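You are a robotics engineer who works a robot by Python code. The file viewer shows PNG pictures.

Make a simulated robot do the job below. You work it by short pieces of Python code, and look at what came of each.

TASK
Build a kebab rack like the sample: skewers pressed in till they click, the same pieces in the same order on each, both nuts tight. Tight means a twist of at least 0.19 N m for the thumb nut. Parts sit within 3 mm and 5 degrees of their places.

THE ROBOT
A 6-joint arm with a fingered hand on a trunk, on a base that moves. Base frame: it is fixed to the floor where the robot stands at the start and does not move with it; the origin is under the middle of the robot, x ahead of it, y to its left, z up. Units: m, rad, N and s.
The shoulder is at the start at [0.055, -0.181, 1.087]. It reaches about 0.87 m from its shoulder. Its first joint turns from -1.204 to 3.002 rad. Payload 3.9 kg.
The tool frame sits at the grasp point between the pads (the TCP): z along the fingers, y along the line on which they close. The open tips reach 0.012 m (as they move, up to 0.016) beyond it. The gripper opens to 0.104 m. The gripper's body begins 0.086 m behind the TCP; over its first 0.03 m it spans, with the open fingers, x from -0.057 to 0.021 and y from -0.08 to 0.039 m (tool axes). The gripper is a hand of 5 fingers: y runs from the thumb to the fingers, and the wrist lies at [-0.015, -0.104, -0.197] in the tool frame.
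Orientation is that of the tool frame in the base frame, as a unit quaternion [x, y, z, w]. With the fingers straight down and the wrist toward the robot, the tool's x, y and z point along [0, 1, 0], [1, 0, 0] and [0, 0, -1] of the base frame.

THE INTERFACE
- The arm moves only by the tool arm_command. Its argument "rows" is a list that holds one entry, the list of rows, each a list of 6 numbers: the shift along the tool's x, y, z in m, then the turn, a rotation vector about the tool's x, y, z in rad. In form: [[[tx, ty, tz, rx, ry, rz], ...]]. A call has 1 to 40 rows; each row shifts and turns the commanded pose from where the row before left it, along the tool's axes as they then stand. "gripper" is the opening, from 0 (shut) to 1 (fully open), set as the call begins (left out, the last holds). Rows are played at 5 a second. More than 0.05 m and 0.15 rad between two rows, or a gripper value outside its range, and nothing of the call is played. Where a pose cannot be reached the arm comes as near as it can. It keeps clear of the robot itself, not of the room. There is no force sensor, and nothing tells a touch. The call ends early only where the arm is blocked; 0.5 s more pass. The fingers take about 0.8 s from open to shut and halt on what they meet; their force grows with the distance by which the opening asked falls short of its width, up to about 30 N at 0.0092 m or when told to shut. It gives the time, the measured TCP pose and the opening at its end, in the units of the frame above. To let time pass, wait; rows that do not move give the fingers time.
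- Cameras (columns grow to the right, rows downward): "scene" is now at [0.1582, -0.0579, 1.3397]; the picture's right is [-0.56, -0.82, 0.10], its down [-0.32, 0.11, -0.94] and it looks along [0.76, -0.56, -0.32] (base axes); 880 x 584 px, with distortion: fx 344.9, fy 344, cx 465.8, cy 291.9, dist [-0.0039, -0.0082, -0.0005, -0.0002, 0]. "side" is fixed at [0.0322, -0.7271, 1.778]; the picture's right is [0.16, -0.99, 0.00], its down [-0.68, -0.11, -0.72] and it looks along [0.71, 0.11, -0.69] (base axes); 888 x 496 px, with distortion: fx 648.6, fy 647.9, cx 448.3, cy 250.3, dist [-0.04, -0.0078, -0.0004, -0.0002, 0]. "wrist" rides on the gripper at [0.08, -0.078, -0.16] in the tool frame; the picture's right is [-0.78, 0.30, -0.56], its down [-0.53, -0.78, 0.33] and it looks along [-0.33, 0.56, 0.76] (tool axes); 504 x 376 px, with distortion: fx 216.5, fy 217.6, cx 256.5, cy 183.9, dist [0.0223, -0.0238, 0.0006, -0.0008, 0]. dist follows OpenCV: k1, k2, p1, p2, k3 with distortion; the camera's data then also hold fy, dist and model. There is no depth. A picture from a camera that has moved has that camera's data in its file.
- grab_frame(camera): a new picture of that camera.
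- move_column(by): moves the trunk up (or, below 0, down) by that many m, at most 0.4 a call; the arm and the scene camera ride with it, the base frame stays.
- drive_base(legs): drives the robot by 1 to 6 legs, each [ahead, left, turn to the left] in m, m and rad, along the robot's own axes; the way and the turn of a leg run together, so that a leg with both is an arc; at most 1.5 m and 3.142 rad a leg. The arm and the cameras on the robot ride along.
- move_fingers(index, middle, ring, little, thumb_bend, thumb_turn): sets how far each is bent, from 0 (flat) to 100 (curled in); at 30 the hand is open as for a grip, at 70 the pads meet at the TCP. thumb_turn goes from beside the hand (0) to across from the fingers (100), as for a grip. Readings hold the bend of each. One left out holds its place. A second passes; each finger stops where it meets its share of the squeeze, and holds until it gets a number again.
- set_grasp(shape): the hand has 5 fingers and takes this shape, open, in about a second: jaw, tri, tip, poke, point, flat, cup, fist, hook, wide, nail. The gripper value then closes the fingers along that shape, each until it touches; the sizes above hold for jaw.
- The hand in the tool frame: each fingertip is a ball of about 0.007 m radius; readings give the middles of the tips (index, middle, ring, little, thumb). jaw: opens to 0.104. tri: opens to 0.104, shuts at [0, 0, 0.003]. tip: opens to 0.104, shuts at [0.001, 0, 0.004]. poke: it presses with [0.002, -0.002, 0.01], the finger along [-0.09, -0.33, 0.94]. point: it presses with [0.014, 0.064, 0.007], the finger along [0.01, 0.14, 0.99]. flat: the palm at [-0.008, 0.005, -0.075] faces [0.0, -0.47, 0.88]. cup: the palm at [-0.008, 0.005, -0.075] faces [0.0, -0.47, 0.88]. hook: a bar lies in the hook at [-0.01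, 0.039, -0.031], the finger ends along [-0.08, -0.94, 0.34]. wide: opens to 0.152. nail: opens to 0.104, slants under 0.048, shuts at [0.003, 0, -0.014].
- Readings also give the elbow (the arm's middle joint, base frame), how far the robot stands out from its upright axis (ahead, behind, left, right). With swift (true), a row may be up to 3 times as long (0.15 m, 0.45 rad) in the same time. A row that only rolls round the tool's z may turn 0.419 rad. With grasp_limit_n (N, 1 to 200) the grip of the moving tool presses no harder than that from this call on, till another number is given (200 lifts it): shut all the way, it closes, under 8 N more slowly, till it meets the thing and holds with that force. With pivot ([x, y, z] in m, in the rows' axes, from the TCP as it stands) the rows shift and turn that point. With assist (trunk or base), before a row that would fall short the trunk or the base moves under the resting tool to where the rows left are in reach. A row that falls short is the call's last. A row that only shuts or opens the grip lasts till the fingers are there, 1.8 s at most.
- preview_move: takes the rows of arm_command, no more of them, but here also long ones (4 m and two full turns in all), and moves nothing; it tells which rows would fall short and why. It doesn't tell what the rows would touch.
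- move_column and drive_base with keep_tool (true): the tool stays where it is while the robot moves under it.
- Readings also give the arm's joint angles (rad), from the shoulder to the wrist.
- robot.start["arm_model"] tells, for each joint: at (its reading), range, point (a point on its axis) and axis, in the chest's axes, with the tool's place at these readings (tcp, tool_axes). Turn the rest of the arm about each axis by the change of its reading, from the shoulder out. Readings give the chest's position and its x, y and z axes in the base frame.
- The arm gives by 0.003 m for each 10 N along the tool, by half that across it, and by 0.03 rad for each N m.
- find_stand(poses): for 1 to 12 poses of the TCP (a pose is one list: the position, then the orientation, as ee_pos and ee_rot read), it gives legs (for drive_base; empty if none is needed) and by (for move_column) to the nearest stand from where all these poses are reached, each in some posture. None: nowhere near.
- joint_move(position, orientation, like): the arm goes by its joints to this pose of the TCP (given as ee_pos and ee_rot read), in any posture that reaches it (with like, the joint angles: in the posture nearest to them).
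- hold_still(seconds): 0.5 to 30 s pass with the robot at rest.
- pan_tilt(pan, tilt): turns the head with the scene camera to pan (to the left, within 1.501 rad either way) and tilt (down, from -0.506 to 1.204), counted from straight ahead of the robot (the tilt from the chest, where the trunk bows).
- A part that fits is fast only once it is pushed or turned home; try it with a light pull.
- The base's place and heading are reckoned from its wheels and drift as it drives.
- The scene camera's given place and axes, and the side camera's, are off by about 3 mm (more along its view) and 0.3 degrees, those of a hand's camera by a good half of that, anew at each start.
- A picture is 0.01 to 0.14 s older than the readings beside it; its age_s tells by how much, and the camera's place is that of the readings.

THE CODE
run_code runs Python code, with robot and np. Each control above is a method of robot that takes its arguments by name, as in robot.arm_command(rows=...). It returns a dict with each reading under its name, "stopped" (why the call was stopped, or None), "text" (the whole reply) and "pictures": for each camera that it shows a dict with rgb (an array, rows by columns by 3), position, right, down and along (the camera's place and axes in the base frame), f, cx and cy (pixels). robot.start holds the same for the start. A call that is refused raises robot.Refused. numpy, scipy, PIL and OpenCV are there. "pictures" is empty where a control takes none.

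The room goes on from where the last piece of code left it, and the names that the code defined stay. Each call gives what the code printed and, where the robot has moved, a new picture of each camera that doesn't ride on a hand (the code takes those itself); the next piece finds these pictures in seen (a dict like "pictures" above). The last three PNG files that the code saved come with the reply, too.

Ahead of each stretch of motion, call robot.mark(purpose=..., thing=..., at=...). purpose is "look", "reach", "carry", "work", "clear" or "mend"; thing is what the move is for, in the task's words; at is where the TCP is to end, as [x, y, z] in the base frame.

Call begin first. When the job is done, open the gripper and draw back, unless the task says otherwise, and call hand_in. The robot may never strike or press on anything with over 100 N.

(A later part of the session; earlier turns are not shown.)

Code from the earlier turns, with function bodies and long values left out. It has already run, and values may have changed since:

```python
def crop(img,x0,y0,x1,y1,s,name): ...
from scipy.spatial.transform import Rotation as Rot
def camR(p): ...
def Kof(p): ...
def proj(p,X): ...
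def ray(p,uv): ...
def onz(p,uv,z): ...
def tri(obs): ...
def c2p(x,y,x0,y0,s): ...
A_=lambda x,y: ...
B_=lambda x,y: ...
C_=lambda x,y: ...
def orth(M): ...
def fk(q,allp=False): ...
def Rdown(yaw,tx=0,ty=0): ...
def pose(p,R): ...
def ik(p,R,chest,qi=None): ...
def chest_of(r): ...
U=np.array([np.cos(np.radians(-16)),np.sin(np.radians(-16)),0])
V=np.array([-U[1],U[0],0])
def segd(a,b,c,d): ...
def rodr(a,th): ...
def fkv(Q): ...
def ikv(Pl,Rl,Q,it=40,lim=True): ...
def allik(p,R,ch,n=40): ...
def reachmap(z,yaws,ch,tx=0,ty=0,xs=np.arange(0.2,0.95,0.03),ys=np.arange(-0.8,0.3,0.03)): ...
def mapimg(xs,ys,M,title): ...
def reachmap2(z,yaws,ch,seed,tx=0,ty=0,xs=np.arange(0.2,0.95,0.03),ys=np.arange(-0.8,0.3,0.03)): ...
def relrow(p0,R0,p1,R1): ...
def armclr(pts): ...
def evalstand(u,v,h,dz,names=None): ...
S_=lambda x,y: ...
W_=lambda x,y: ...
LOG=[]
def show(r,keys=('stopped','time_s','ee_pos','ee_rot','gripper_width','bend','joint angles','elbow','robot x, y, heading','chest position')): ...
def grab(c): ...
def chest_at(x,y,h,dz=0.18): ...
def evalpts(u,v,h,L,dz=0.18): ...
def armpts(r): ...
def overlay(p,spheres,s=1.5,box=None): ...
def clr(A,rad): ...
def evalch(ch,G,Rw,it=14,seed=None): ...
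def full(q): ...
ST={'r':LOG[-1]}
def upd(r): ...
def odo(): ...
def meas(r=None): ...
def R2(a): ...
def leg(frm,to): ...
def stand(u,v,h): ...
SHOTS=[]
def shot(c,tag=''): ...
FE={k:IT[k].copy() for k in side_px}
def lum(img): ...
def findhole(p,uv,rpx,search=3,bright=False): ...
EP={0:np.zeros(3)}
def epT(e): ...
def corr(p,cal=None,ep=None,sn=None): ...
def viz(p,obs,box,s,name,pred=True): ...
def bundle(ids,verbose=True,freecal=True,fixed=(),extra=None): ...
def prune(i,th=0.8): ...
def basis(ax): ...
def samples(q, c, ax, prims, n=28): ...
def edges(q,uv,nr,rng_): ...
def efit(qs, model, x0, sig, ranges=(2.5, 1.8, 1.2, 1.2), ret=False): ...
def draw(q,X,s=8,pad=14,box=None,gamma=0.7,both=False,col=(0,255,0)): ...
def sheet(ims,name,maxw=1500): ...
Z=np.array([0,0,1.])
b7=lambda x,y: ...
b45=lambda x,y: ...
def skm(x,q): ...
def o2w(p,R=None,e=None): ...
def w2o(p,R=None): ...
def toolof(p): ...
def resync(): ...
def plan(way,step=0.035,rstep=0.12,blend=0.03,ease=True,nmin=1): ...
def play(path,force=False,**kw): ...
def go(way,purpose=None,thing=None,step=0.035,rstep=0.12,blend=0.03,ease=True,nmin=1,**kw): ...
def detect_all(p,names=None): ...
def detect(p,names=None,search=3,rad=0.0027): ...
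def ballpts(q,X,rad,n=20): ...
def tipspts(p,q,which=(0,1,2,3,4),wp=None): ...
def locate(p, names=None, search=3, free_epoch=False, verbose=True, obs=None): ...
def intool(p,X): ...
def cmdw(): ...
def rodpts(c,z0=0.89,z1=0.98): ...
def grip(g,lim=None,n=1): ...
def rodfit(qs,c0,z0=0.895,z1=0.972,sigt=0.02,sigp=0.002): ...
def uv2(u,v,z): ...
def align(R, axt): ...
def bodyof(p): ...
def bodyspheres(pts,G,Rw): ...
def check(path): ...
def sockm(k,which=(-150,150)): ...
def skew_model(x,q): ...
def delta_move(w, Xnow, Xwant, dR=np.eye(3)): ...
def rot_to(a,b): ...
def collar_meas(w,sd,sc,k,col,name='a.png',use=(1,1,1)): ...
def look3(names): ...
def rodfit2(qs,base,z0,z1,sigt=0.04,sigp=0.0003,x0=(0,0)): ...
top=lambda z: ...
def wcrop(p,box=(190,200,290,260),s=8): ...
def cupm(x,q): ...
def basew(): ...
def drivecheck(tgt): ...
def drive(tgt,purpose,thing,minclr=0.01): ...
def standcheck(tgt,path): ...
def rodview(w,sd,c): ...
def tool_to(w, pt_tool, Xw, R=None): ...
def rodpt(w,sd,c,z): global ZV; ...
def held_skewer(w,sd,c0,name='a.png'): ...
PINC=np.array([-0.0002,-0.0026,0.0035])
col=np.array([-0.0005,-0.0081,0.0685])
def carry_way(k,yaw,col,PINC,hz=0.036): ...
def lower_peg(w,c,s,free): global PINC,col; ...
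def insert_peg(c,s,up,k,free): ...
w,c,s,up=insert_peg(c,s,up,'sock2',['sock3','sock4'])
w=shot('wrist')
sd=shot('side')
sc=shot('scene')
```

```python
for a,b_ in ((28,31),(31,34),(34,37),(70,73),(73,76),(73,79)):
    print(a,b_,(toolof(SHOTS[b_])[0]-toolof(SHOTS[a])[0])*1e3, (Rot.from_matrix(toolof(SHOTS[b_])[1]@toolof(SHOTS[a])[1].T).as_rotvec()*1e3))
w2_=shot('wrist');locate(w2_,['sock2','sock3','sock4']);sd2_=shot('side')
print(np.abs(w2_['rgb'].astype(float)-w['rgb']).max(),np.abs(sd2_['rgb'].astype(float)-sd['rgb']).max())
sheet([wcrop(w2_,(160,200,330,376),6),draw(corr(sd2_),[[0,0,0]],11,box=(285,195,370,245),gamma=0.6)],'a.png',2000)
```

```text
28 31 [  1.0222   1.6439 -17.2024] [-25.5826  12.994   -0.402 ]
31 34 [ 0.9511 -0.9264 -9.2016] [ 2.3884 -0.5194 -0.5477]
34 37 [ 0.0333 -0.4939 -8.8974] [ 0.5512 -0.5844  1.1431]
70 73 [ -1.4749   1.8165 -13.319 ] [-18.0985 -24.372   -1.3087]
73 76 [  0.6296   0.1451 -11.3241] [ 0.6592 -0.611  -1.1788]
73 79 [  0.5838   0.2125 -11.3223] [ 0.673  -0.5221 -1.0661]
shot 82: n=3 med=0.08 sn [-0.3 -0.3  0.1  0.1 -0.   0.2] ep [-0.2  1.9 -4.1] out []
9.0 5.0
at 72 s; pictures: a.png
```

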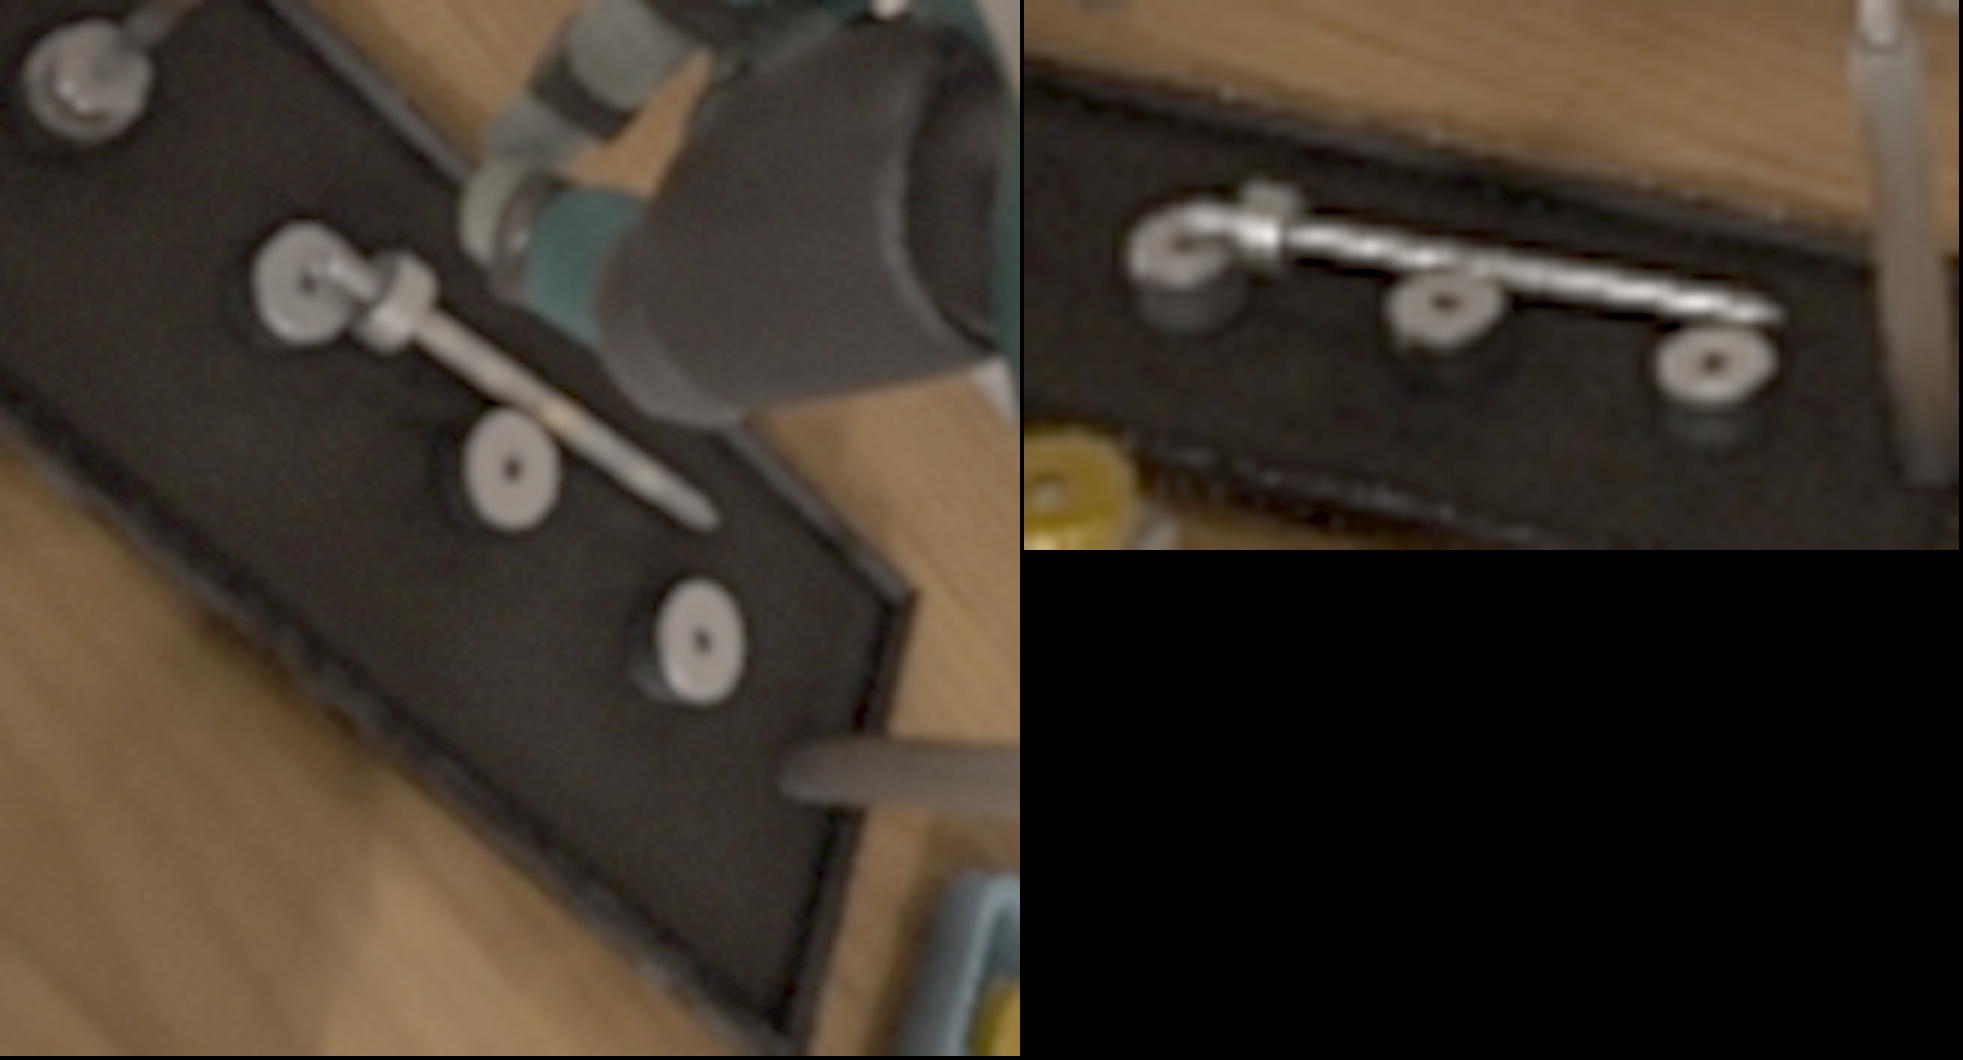

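```python
qw,qs_=corr(w),corr(sd)
Wp=lambda x,y:c2p(x,y,160,200,6);Sp=lambda x,y:c2p(x-1024,y,285,195,11)
pegtip,e1=tri([(qw,Wp(318,259)),(qs_,Sp(1183,214))]);rodtip,e2=tri([(qw,Wp(718,526)),(qs_,Sp(1784,316))]);print(pegtip,e1,rodtip,e2,np.linalg.norm(rodtip-pegtip))
def lym(x,q):
    a=x[:3];ax=x[3:6]-a;ax/=np.linalg.norm(ax);L=np.linalg.norm(x[3:6]-a)
    return samples(q,a,ax,[('s',0.030,L-0.008,x[6],24),('s',0.006,0.011,x[7],3),('s',x[8]+0.002,x[9]-0.002,0.0085,3)])
x,s_=efit([qw,qs_],lym,np.r_[pegtip,rodtip,0.002,0.002,0.014,0.022],[.001]*6+[.0005,.0005,1e-5,1e-5],ranges=(1.5,1.2,1));print(x,s_*1e3)
a=x[:3];ax=(x[3:6]-a)/np.linalg.norm(x[3:6]-a)
marks=[a+ax*t for t in (0,0.014,0.022,np.linalg.norm(x[3:6]-a))]
sheet([draw(qw,np.vstack([lym(x,qw)[0],marks]),11,8,gamma=0.7),draw(qs_,np.vstack([lym(x,qs_)[0],marks]),14,6,gamma=0.7)],'a.png',2000)
for n,p in (('peg',a),('tip',x[3:6])): print(n,p@U,p@V,p[2])
print([(FE[k]@U,FE[k]@V) for k in ('sock2','sock3','sock4')]); print('yaw of rod',np.degrees(np.arctan2(ax[1],ax[0])))
```

```text
[ 1.0107 -0.2492  0.8831] [array([ 0.41, -0.19]), array([-0.15,  0.18])] [ 1.0156 -0.3661  0.8689] [array([-0.15,  0.1 ]), array([ 0.05, -0.1 ])] 0.11791865186192861
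[ 1.0119 -0.2491  0.8827  1.016  -0.3661  0.8687  0.0031  0.0025  0.014   0.022 ] [0.2938 0.9945 0.5063 0.3178 0.9953 0.5868 0.0633 0.1428 0.01   0.01  ]
peg 1.041377327875509 0.039466092022458384 0.8827492004156161
tip 1.077540410904749 -0.07188038777337309 0.8686640334849751
[(np.float64(1.0366172603586339), np.float64(0.03691412035828372)), (np.float64(1.0434258136034862), np.float64(-0.018514310137758946)), (np.float64(1.0498833800818153), np.float64(-0.07394243543411184))]
yaw of rod -88.0072524056236
at 72 s; pictures: a.png
```

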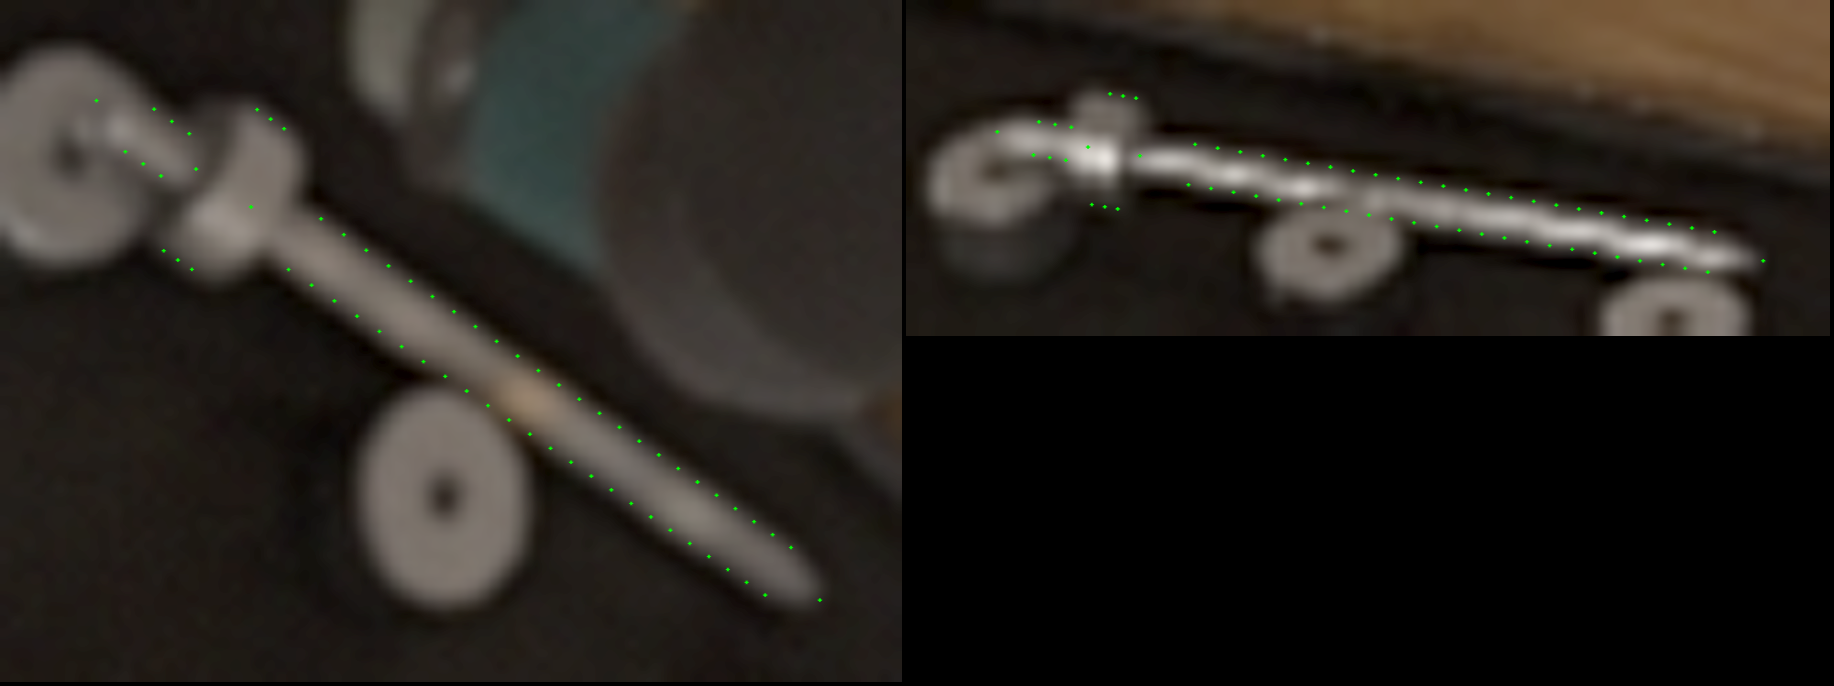

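```python
LY={'a':x[:3].copy(),'ax':ax.copy()}
# post positions and floor
def postm(x,q): return samples(q,np.array([x[0],x[1],0.]),Z,[('s',0.885,0.968,x[2],14)])
POST={}
for n,c0,ids in (('L',[1.0215,-0.1515],(0,8,28,29,30,70)),('R',[0.982,-0.404],(0,7,8,9,11,29,30,79))):
    xx,s_=efit([corr(SHOTS[i]) for i in ids],postm,c0+[0.0055],[.002,.002,.001]);POST[n]=xx;print(n,xx,s_*1e3,np.r_[xx[:2],0]@U,np.r_[xx[:2],0]@V)
g=LY['a']+LY['ax']*0.082;print(g,g@U,g@V)
b=basew()
for h in (23.3,27,31):
  for dv in (0,-0.06,-0.12):
    tg=np.r_[b[:2]+dv*V[:2],np.radians(h-16)]
    print(h,dv,[(ty,tuple(standcheck(tg,[(g+[0,0,z],Rdown(2,0,ty)) for z in (0.004,0.05,0.11)]).values())) for ty in (0,-7)])
Rg=Rdown(2,0,-7);print('z axis',Rg[:,2],'post in tool',(np.r_[POST['R'][:2],0.99]-g)@Rg,(np.r_[POST['R'][:2],0.92]-g)@Rg)
```

```text
L [ 1.0228 -0.1519  0.0061] [0.2362 0.0626 0.0569] 1.0250665858595147 0.13596229731445353
R [ 0.9818 -0.4039  0.0061] [0.0804 0.0428 0.035 ] 1.0550583960608724 -0.11762724785348486
[ 1.0147 -0.3305  0.873 ] 1.066525493529955 -0.037965351438291155
23.3 0 [(0, (0.0207, 0.01, 0.032, 0.29)), (-7, (0.0185, 0.003, 0.033, 0.13))]
23.3 -0.06 [(0, (0.0296, 0.023, 0.032, 0.4)), (-7, (0.0298, 0.004, 0.033, 0.18))]
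23.3 -0.12 [(0, (0.0432, 0.025, 0.03, 0.4)), (-7, (0.045, 0.027, 0.029, 0.4))]
27 0 [(0, (0.0073, 0.009, 0.032, 0.11)), (-7, (0.0029, 0.003, 0.033, 0.19))]
27 -0.06 [(0, (0.0189, 0.02, 0.032, 0.37)), (-7, (0.014, 0.006, 0.033, 0.07))]
27 -0.12 [(0, (0.0326, 0.014, 0.03, 0.0)), (-7, (0.0349, 0.011, 0.032, 0.0))]
31 0 [(0, (0.0, 0.025, 0.032, 0.45)), (-7, (0.0, 0.034, 0.026, 0.5))]
31 -0.06 [(0, (0.0115, 0.033, 0.028, 0.5)), (-7, (0.0016, 0.003, 0.033, 0.18))]
31 -0.12 [(0, (0.0265, 0.015, 0.029, 0.0)), (-7, (0.0235, 0.013, 0.03, 0.26))]
z axis [ 0.0043 -0.1218 -0.9925] post in tool [-0.0859 -0.0355 -0.1074] [-0.0774 -0.0355 -0.0379]
at 72 s; pictures: none, as the robot has not moved
```

```python
for h in (32,35,38):
  for dv in (0.04,0,-0.04,-0.08):
    tg=np.r_[b[:2]+dv*V[:2],np.radians(h-16)]
    print(h,dv,tuple(standcheck(tg,[(g+[0,0,z],Rdown(2,0,-4)) for z in (0.004,0.05,0.11)]).values()),[tuple(standcheck(tg,[(np.r_[FE[k][:2],z],Rdown(y,4)) for z in (0.94,0.99)]).values())[1:3] for k in('sock2','sock3','sock4') for y in (10,25)])
print(Rdown(0,4)[:,2],align(Rdown(0),np.array([0,-0.07,1]))[:,2])
```

```text
32 0.04 (0.0, 0.04, 0.021, 0.61) [(0.061, 0.027), (0.046, 0.047), (0.057, 0.029), (0.04, 0.054), (0.048, 0.047), (0.027, 0.068)]
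32 0 (0.0, 0.036, 0.023, 0.54) [(0.056, 0.035), (0.041, 0.057), (0.056, 0.035), (0.04, 0.059), (0.051, 0.051), (0.031, 0.069)]
32 -0.04 (0.0, 0.025, 0.032, 0.41) [(0.046, 0.052), (0.03, 0.073), (0.052, 0.047), (0.034, 0.071), (0.05, 0.059), (0.031, 0.07)]
32 -0.08 (0.0032, 0.002, 0.033, 0.18) [(0.028, 0.081), (0.003, 0.074), (0.042, 0.061), (0.022, 0.072), (0.047, 0.066), (0.026, 0.071)]
35 0.04 (0.0, 0.05, 0.009, 0.73) [(0.066, 0.015), (0.054, 0.032), (0.061, 0.021), (0.047, 0.042), (0.052, 0.043), (0.036, 0.064)]
35 0 (0.0, 0.048, 0.01, 0.68) [(0.063, 0.022), (0.05, 0.04), (0.062, 0.026), (0.048, 0.046), (0.056, 0.048), (0.04, 0.066)]
35 -0.04 (0.0, 0.041, 0.015, 0.59) [(0.056, 0.035), (0.043, 0.055), (0.059, 0.036), (0.045, 0.056), (0.057, 0.054), (0.041, 0.071)]
35 -0.08 (0.0, 0.027, 0.027, 0.43) [(0.044, 0.057), (0.028, 0.075), (0.053, 0.049), (0.038, 0.068), (0.055, 0.06), (0.039, 0.072)]
38 0.04 (0.0, 0.056, 0.001, 0.74) [(0.069, 0.006), (0.058, 0.022), (0.063, 0.02), (0.051, 0.036), (0.054, 0.047), (0.041, 0.06)]
38 0 (0.0, 0.056, 0.001, 0.74) [(0.068, 0.011), (0.057, 0.028), (0.065, 0.023), (0.053, 0.039), (0.058, 0.05), (0.045, 0.063)]
38 -0.04 (0.0, 0.052, 0.005, 0.71) [(0.064, 0.022), (0.052, 0.039), (0.064, 0.031), (0.052, 0.047), (0.061, 0.053), (0.048, 0.07)]
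38 -0.08 (0.0, 0.043, 0.014, 0.59) [(0.054, 0.041), (0.042, 0.059), (0.06, 0.041), (0.048, 0.058), (0.06, 0.057), (0.047, 0.073)]
[-0.0698  0.     -0.9976] [ 0.0698  0.     -0.9976]
at 72 s; pictures: none, as the robot has not moved
```

```python
Rg=Rdown(2,0,-4);hv=np.r_[g[:2]-0.02*U[:2],0.965]
tg=np.r_[b[:2]-0.003*U[:2],np.radians(33-16)]
print(check([w2o(hv,Rg)]),[standcheck(np.r_[tg[:2],np.radians(h-16)],[(hv,Rg)]) for h in (26,30,33)])
r=go([(hv,Rg)],'mend','skewer',gripper=0.17,step=0.03)
def after_drive(r):
    upd(r);ST['epoch']+=1;EP[ST['epoch']]=EP[ST['epoch']-1].copy();resync()
    sc=shot('scene');o={k:v for k,v in detect(sc,search=4).items() if 'sock' not in k};locate(sc,obs=o,free_epoch=True,verbose=False)
    locate(sc,obs={k:v for k,v in detect(sc,search=1.3).items() if 'sock' not in k},free_epoch=True)
    b=basew();print(f"t={r['time_s']}",'base u,v,h',round(np.r_[b[:2],0]@U,4),round(np.r_[b[:2],0]@V,4),round(np.degrees(b[2])+16,2),'tcp',o2w(meas()[0]));return sc
sc=after_drive(robot.drive_base(legs=[leg(basew(),tg)],keep_tool=True))
w=shot('wrist');locate(w,['sock2','sock3','sock4'],free_epoch=True);sd=shot('side')
xl=np.r_[LY['a'],LY['a']+LY['ax']*0.1178,0.0027,0.0025,0.013,0.021]
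sheet([draw(corr(w),np.vstack([lym(xl,corr(w))[0],tipspts(w,corr(w),(0,4)),[g]]),7,25,gamma=0.6)],'a.png')
```

```text
{'err': 0.0, 'sv': 0.055, 'clr': 0.046, 'lim': 0.61, 'dq': 0.11} [{'err': 0.0, 'sv': 0.062, 'clr': 0.037, 'lim': 0.66}, {'err': 0.0, 'sv': 0.071, 'clr': 0.026, 'lim': 0.75}, {'err': 0.0, 'sv': 0.075, 'clr': 0.02, 'lim': 0.76}]
t=73.4 rows=4 {'err': 0.0, 'sv': 0.055, 'clr': 0.02, 'lim': 0.53, 'dq': 0.04} world [ 0.9975 -0.3245  0.9649] err mm [ 2.   0.4 -0.1] mrad [ 3.  3. -2.] w 0.0154
shot 84: n=17 med=0.12 sn [-0.3 -0.1 -0.   0.   0.   0.1] ep [-1.3  1.  -2. ] out []
t=75.5 base u,v,h 0.2565 0.0237 33.19 tcp [ 0.9972 -0.3271  0.9636]
shot 85: n=3 med=0.15 sn [ 0.3  0.2 -0.   0.   0.  -0.3] ep [-0.1  1.4 -2. ] out []
at 76 s; pictures: scene, side, a.png
```

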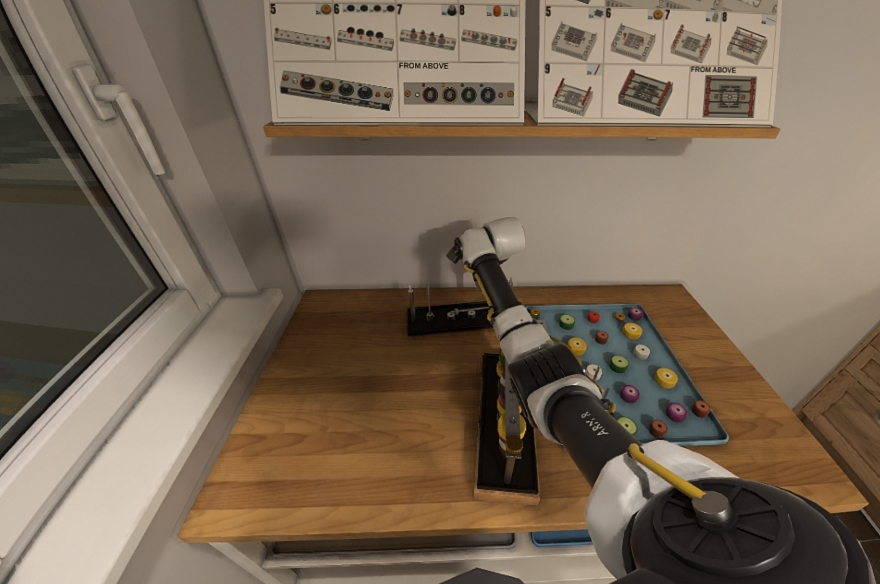

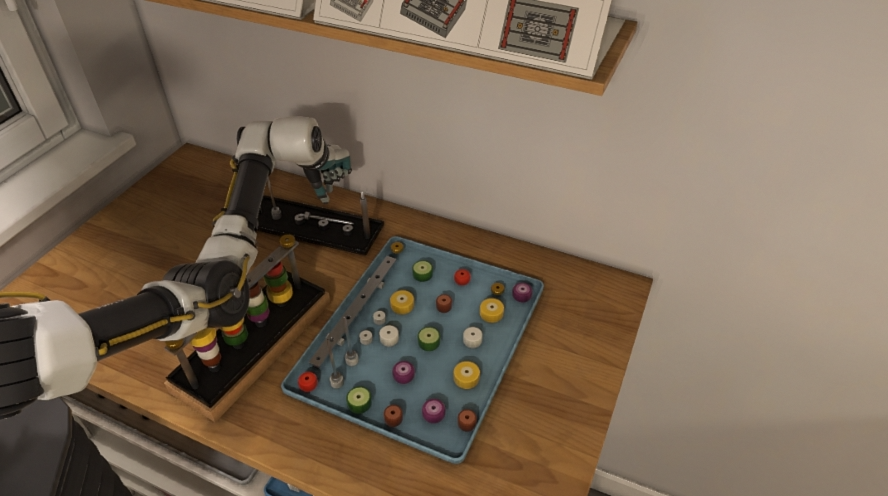

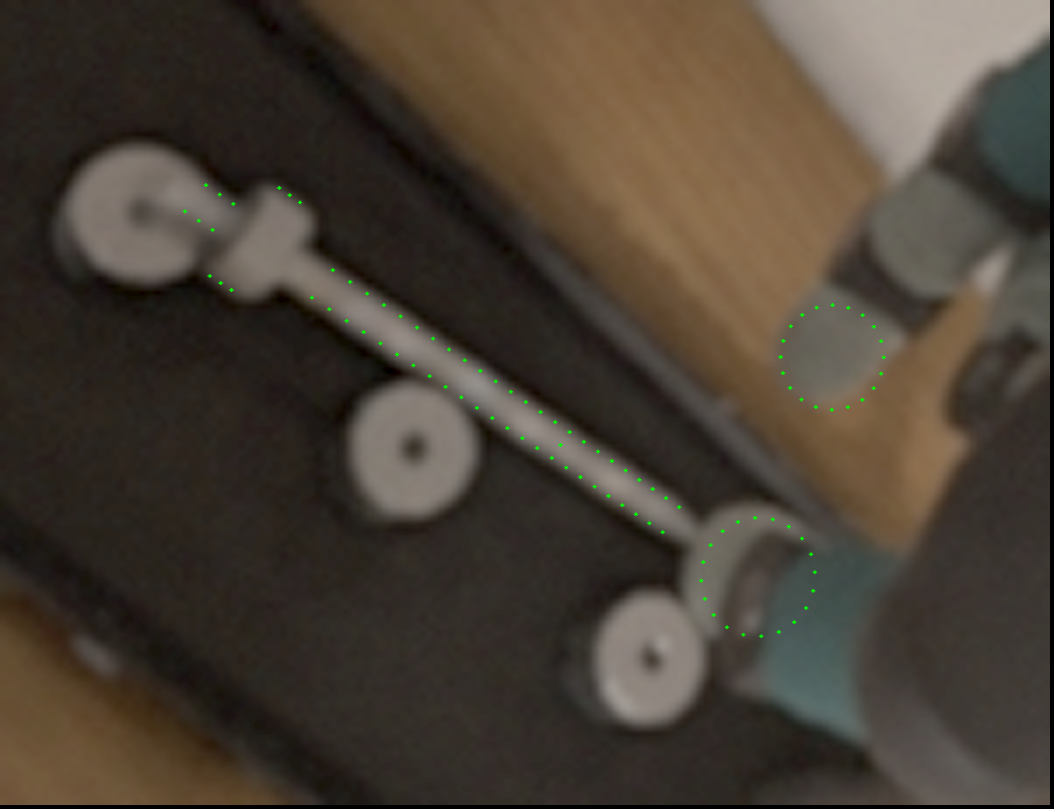

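```python
PINH=np.array([0.0008,0.0,0.0035])
p1,R1=tool_to(w,PINH,g+[0,0,0.013],Rg)
r=go([(p1+[0,0,0.04],R1),(p1,R1)],'mend','skewer',step=0.022)
w=shot('wrist');locate(w,['sock2','sock3','sock4']);sd=shot('side');sc=shot('scene');show(r,('bend','fingertips'))
print('g in tool',intool(w,g)*1e3,'post',intool(w,np.r_[POST['R'][:2],0.99])*1e3)
sheet([draw(corr(w),np.vstack([lym(xl,corr(w))[0],tipspts(w,corr(w),(0,4)),[g]]),6,25,gamma=0.6),draw(corr(sd),np.vstack([lym(xl,corr(sd))[0],tipspts(w,corr(sd),(0,4))]),7,box=(280,150,390,260),gamma=0.6)],'a.png',2000)
```

```text
t=77.0 rows=5 {'err': 0.0, 'sv': 0.037, 'clr': 0.026, 'lim': 0.56, 'dq': 0.11} world [ 1.0138 -0.3283  0.8896] err mm [-2.3  1.8 -0.5] mrad [3. 2. 4.] w 0.0155
shot 87: n=2 med=0.15 sn [-0.5  1.7 -0.7 -1.1 -0.4 -0.1] ep [-0.1  1.4 -2. ] out []
bend: [63.0, 93.0, 95.0, 96.0, 64.0, 100.0]; fingertips: [[-0.0005, 0.0143, 0.0042], [-0.0092, -0.0029, -0.0471], [-0.026, -0.0069, -0.055], [-0.0354, -0.0079, -0.0623], [-0.0004, -0.0177, 0.0031]]
g in tool [ 0.3925  0.9098 14.9728] post [-79.3803 -35.2479 -96.8581]
at 77 s; pictures: scene, side, a.png
```

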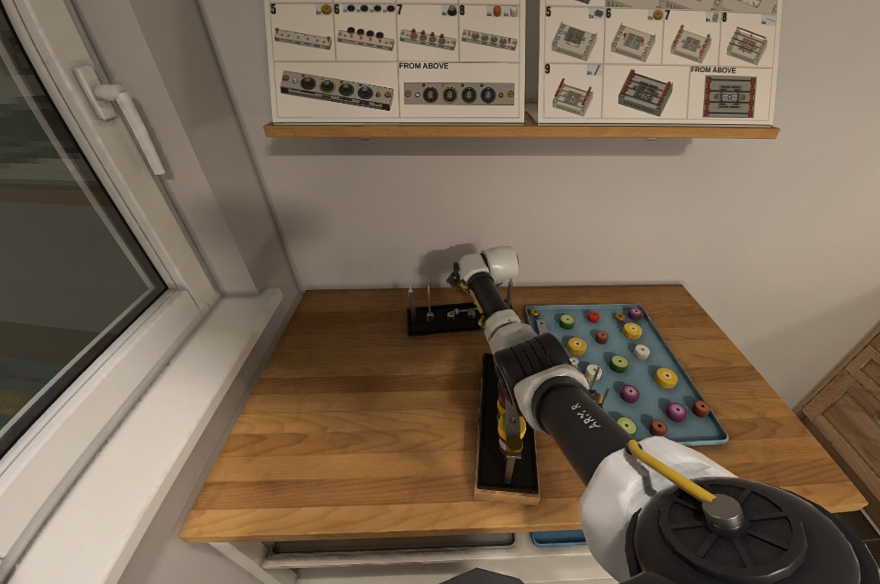

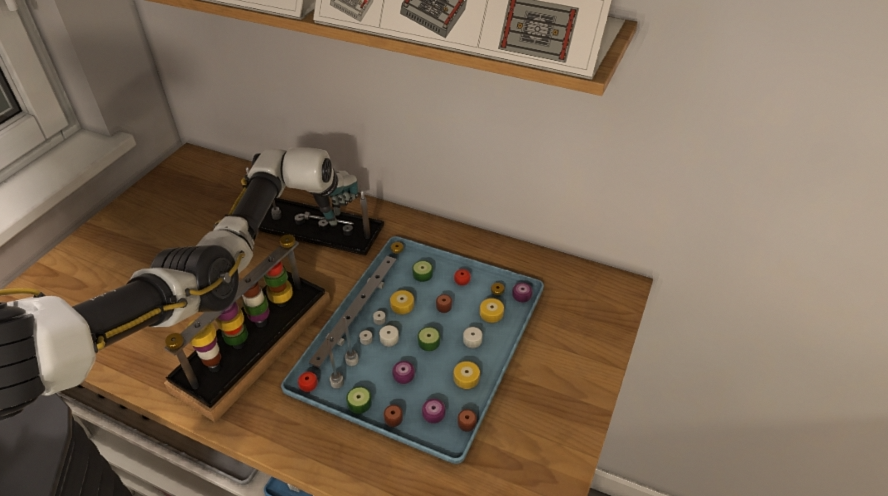

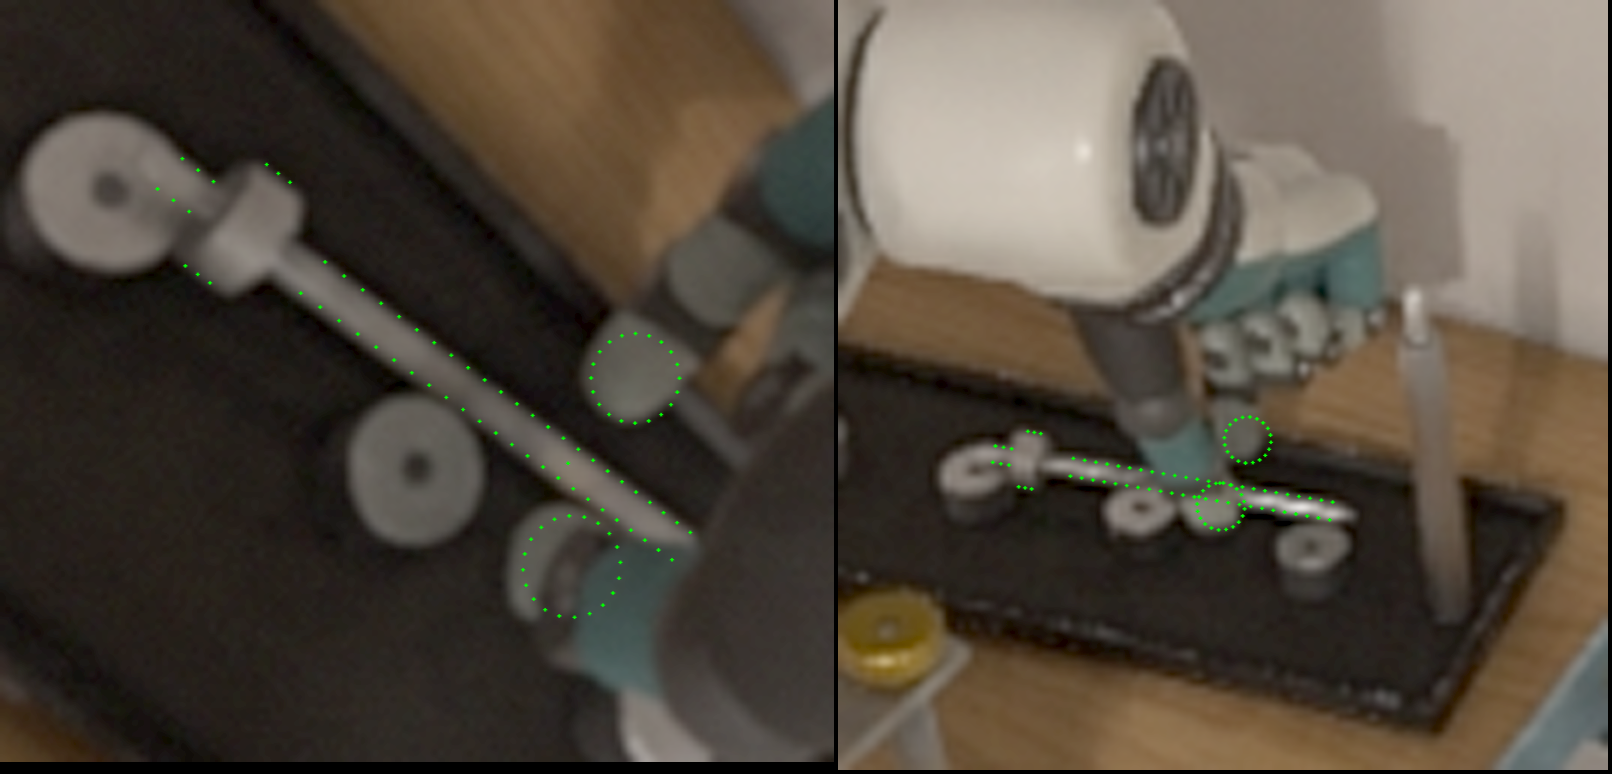

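```python
p1,R1=tool_to(w,np.array([0.0008,-0.0012,0.0038]),g)
r=go([(p1,R1)],'mend','skewer',step=0.004)
w=shot('wrist');locate(w,['sock2','sock3']);print('g in tool',intool(w,g)*1e3);show(r,('bend','fingertips'))
r=grip(0,5)
w=shot('wrist');locate(w,['sock2','sock3']);sd=shot('side');print('g in tool',intool(w,g)*1e3)
sheet([draw(corr(w),np.vstack([lym(xl,corr(w))[0],tipspts(w,corr(w),(0,4)),[g]]),6,25,gamma=0.6),draw(corr(sd),np.vstack([lym(xl,corr(sd))[0],tipspts(w,corr(sd),(0,4))]),9,box=(285,185,375,250),gamma=0.6)],'a.png',2000)
```

```text
t=78.9 rows=5 {'err': 0.0, 'sv': 0.025, 'clr': 0.032, 'lim': 0.44, 'dq': 0.09} world [ 1.0154 -0.3305  0.8788] err mm [-2.8  0.6 -0.2] mrad [3. 2. 4.] w 0.0155
shot 90: n=2 med=0.23 sn [-0.3  0.3  0.2 -0.  -0.2 -0.4] ep [-0.1  1.4 -2. ] out []
g in tool [ 1.7154 -1.4835  5.8433]
bend: [63.0, 93.0, 95.0, 96.0, 64.0, 100.0]; fingertips: [[-0.0005, 0.0143, 0.0042], [-0.0092, -0.0029, -0.0471], [-0.026, -0.0069, -0.055], [-0.0354, -0.0079, -0.0623], [-0.0004, -0.0177, 0.0031]]
t 80.0 w 0.0003 [69.0, 94.0, 96.0, 97.0, 70.0, 100.0] [[0.0008, 0.0043, 0.0046], [-0.0095, -0.0025, -0.0492], [-0.0251, -0.0065, -0.0567], [-0.0363, -0.0081, -0.0633], [0.0002, -0.0088, 0.003]]
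shot 91: n=2 med=0.46 sn [-0.4  0.2  0.4 -0.  -0.2 -0.2] ep [-0.1  1.4 -2. ] out []
g in tool [ 1.9922 -1.7446  6.5259]
at 80 s; pictures: scene, side, a.png
```

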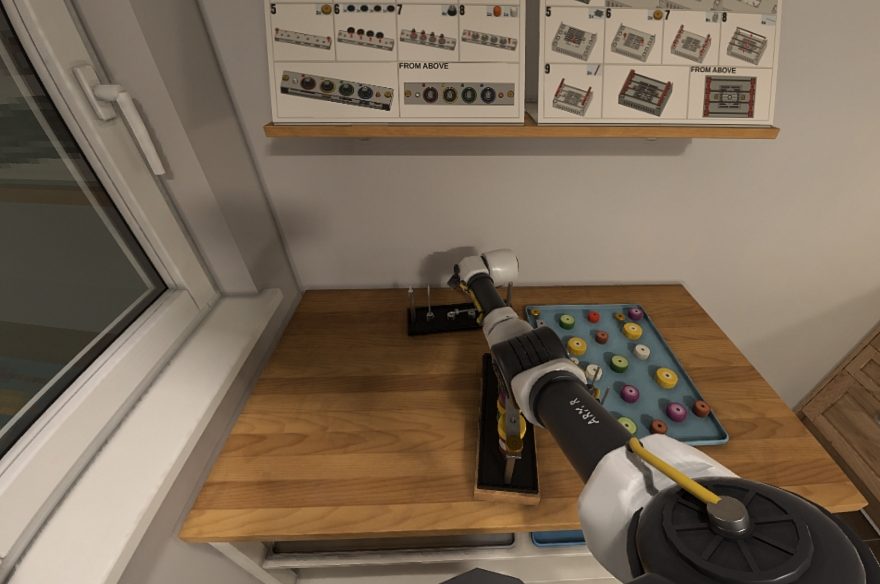

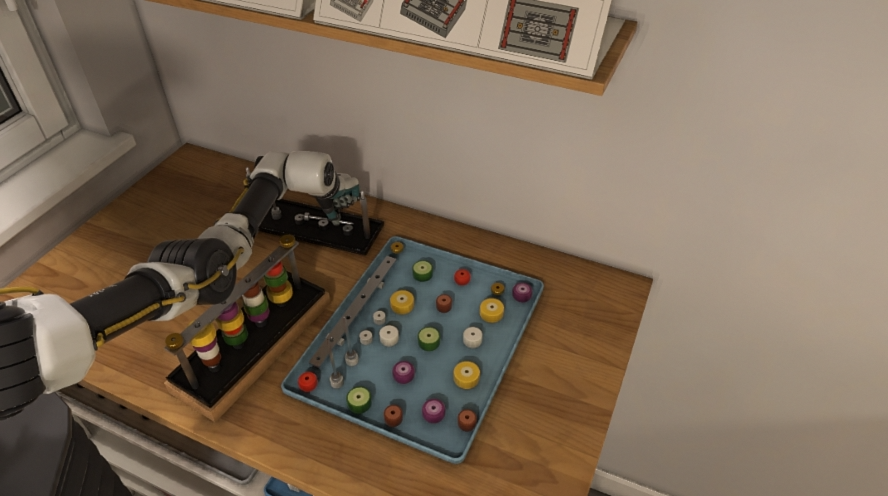

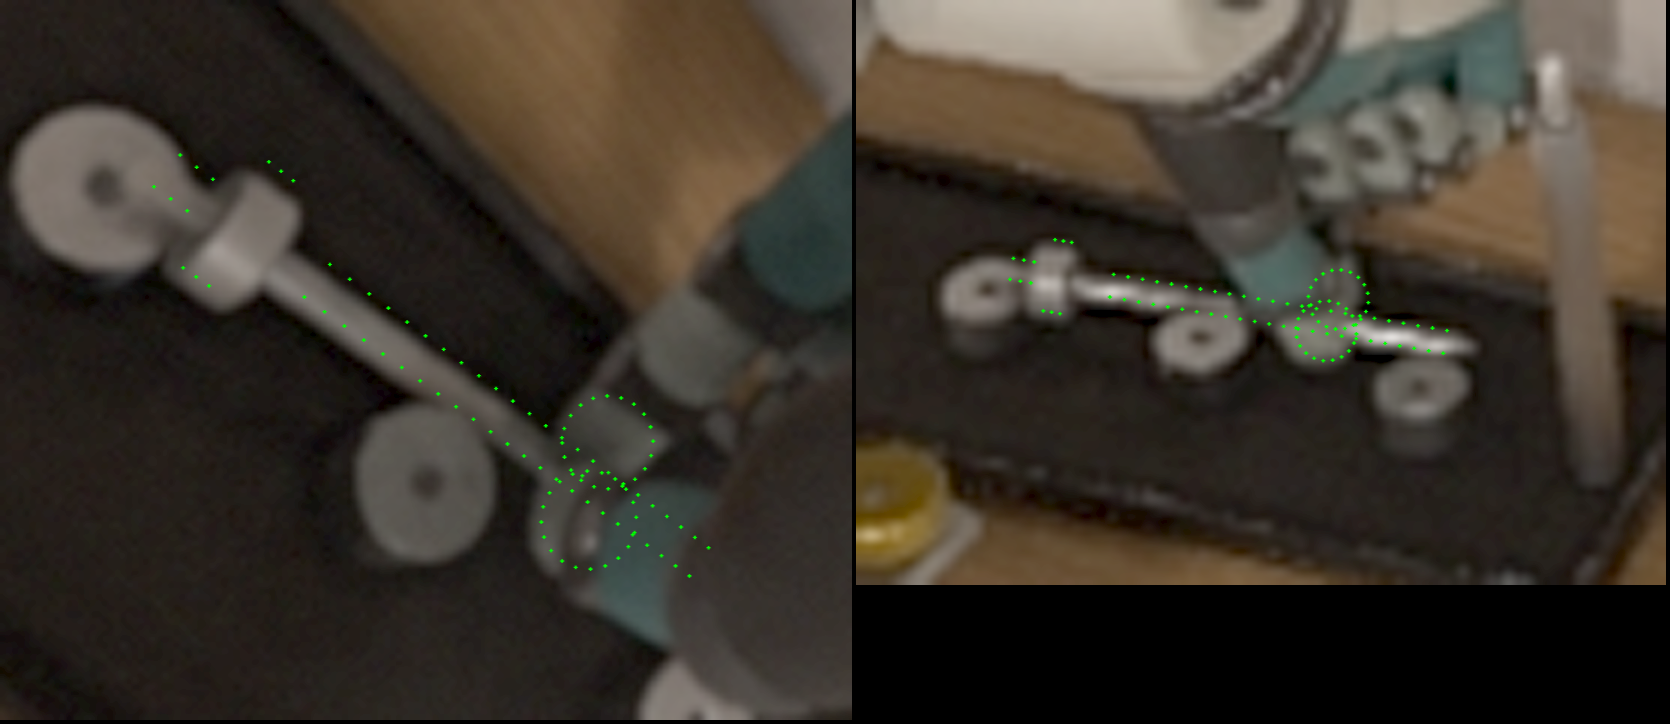

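```python
cp,cR=cmdw();robot.mark(purpose='mend',thing='skewer',at=[float(a) for a in w2o(cp+[0,0,0.016])])
r=play([w2o(cp+[0,0,z],cR) for z in (0.002,0.006,0.011,0.016)])
def lyview(w,sd,name='a.png'):
    sheet([wcrop(w,(130,130,290,270),6),draw(corr(sd),[[0,0,0]],8,box=(270,160,375,250),gamma=0.6)],name,2000)
w=shot('wrist');locate(w,['sock2','sock3','sock4']);sd=shot('side');show(r,('bend','fingertips'));lyview(w,sd)
```

```text
t=81.2 rows=4 {'err': 0.0, 'sv': 0.026, 'clr': 0.036, 'lim': 0.46, 'dq': 0.08} world [ 1.0155 -0.3297  0.8945] err mm [-2.7  1.4 -0.5] mrad [5. 1. 4.] w 0.0003
shot 93: n=3 med=0.19 sn [-1.6  1.9 -0.7 -1.  -1.1 -0.5] ep [-0.1  1.4 -2. ] out []
bend: [70.0, 99.0, 100.0, 100.0, 70.0, 100.0]; fingertips: [[0.0019, 0.0019, 0.0045], [-0.0094, -0.0028, -0.0551], [-0.0247, -0.0051, -0.064], [-0.0357, -0.0061, -0.0694], [-0.0005, -0.005, 0.0019]]
at 81 s; pictures: scene, side, a.png
```

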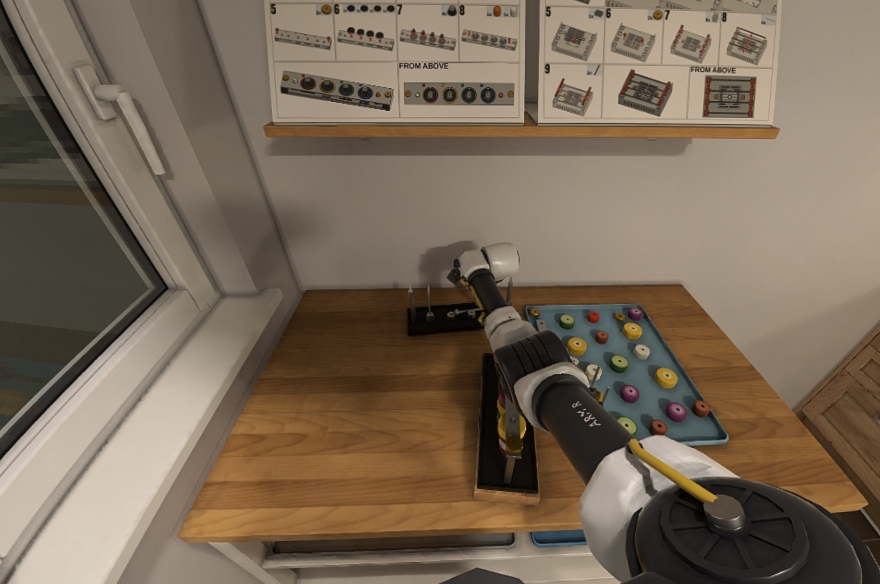

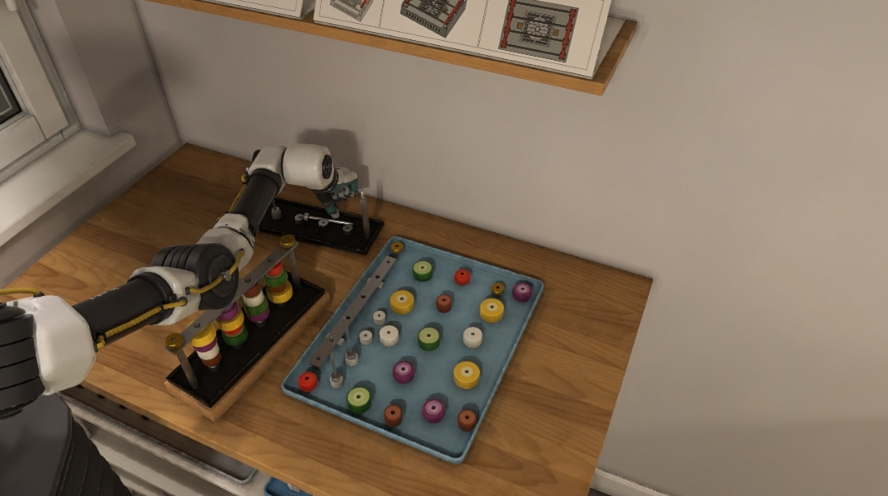

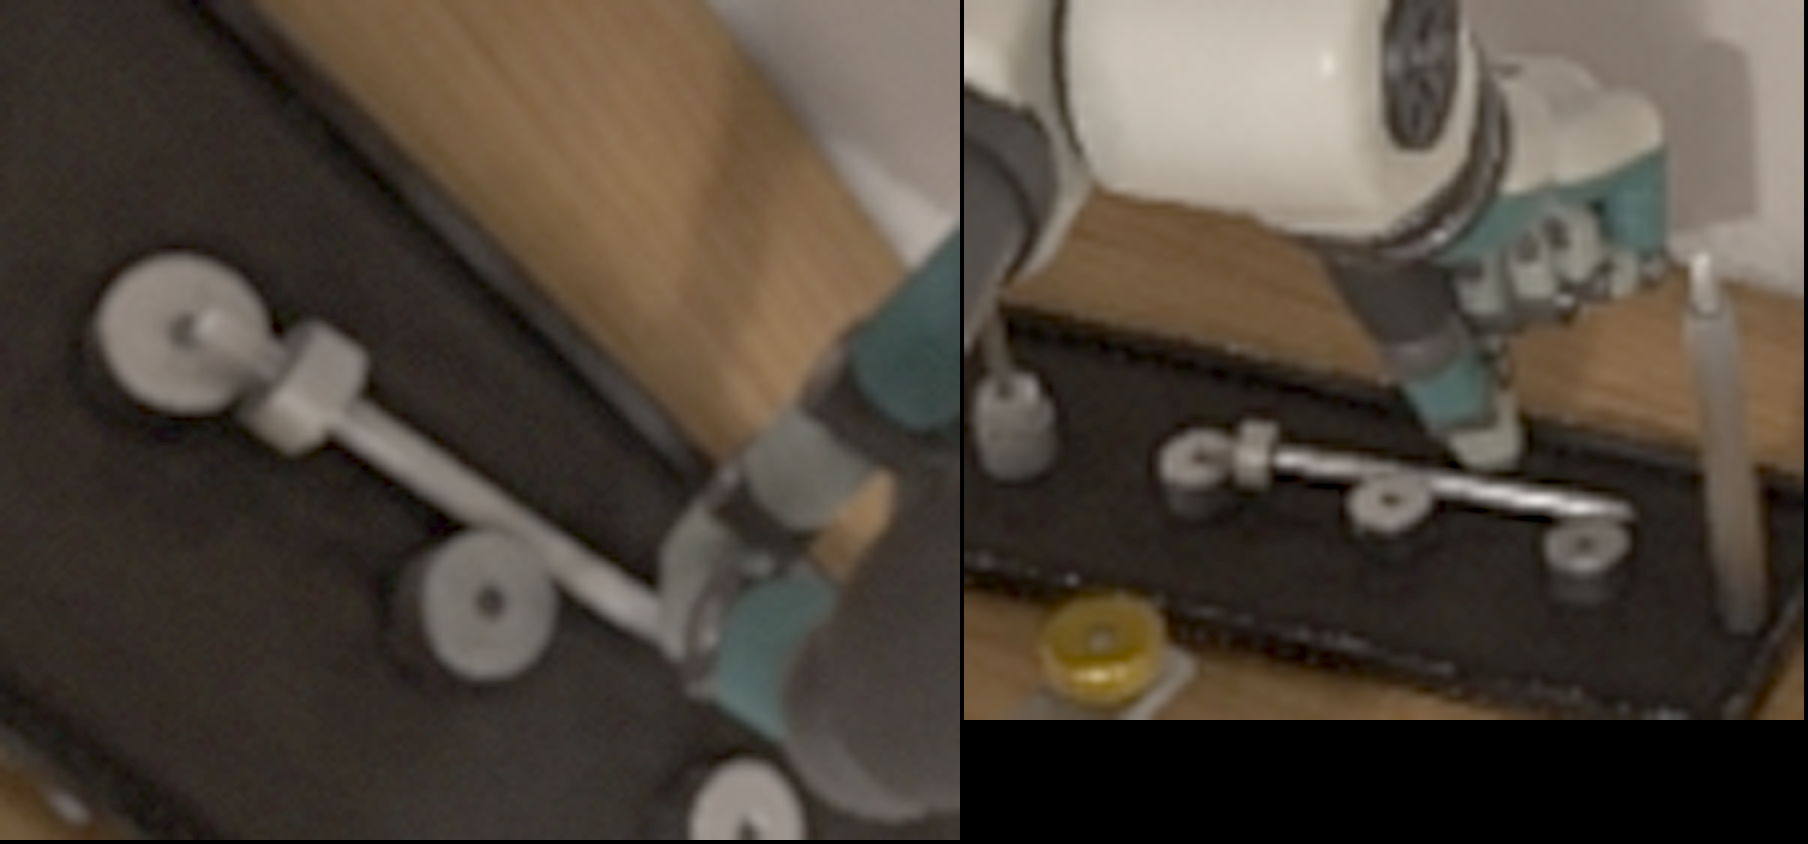

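```python
robot.mark(purpose='mend',thing='skewer',at=[float(a) for a in ST['cmd'][0]])
r=upd(robot.set_grasp(shape='nail'));show(r,('bend','fingertips','gripper_width','ee_pos'))
r=grip(0.17,8);show(r,('ee_pos',))
w=shot('wrist');locate(w,['sock2','sock3','sock4']);sd=shot('side');sc=shot('scene')
x,s_=efit([corr(w),corr(sd)],lym,xl+[-0.002,0,0,0,0,0,0,0,0,0],[.002,.001,.0005]*2+[.0002,.0002,1e-5,1e-5],ranges=(2.5,1.5,1.2,1));print(x,s_*1e3)
sheet([draw(corr(w),np.vstack([lym(x,corr(w))[0],tipspts(w,corr(w),(0,4))]),6,30,gamma=0.6),draw(corr(sd),np.vstack([lym(x,corr(sd))[0],tipspts(w,corr(sd),(0,4))]),9,box=(285,165,375,250),gamma=0.6)],'a.png',2000)
```

```text
bend: [33.0, 94.0, 97.0, 97.0, 33.0, 97.0]; fingertips: [[-0.001, 0.0546, 0.0037], [-0.0095, -0.0046, -0.0487], [-0.0255, -0.0075, -0.0586], [-0.036, -0.0079, -0.0627], [0.0001, -0.0566, 0.002]]; gripper_width: 0.0952; ee_pos: [1.0163, -0.3296, 0.8943]
t 84.3 w 0.0183 [73.0, 93.0, 95.0, 96.0, 50.0, 100.0] [[0.0028, 0.0164, -0.0133], [-0.0089, -0.004, -0.0461], [-0.0252, -0.0074, -0.0551], [-0.0357, -0.0079, -0.0614], [0.0016, -0.0166, -0.0156]]
ee_pos: [1.0163, -0.3296, 0.8943]
shot 95: n=2 med=0.35 sn [-1.4  1.9 -1.1 -1.  -1.  -0.5] ep [-0.1  1.4 -2. ] out []
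[ 1.008  -0.2492  0.883   1.0139 -0.366   0.8687  0.003   0.0024  0.013   0.021 ] [0.2131 0.9861 0.3675 0.2557 0.9896 0.4037 0.0523 0.1621 0.01   0.01  ]
at 84 s; pictures: scene, side, a.png
```

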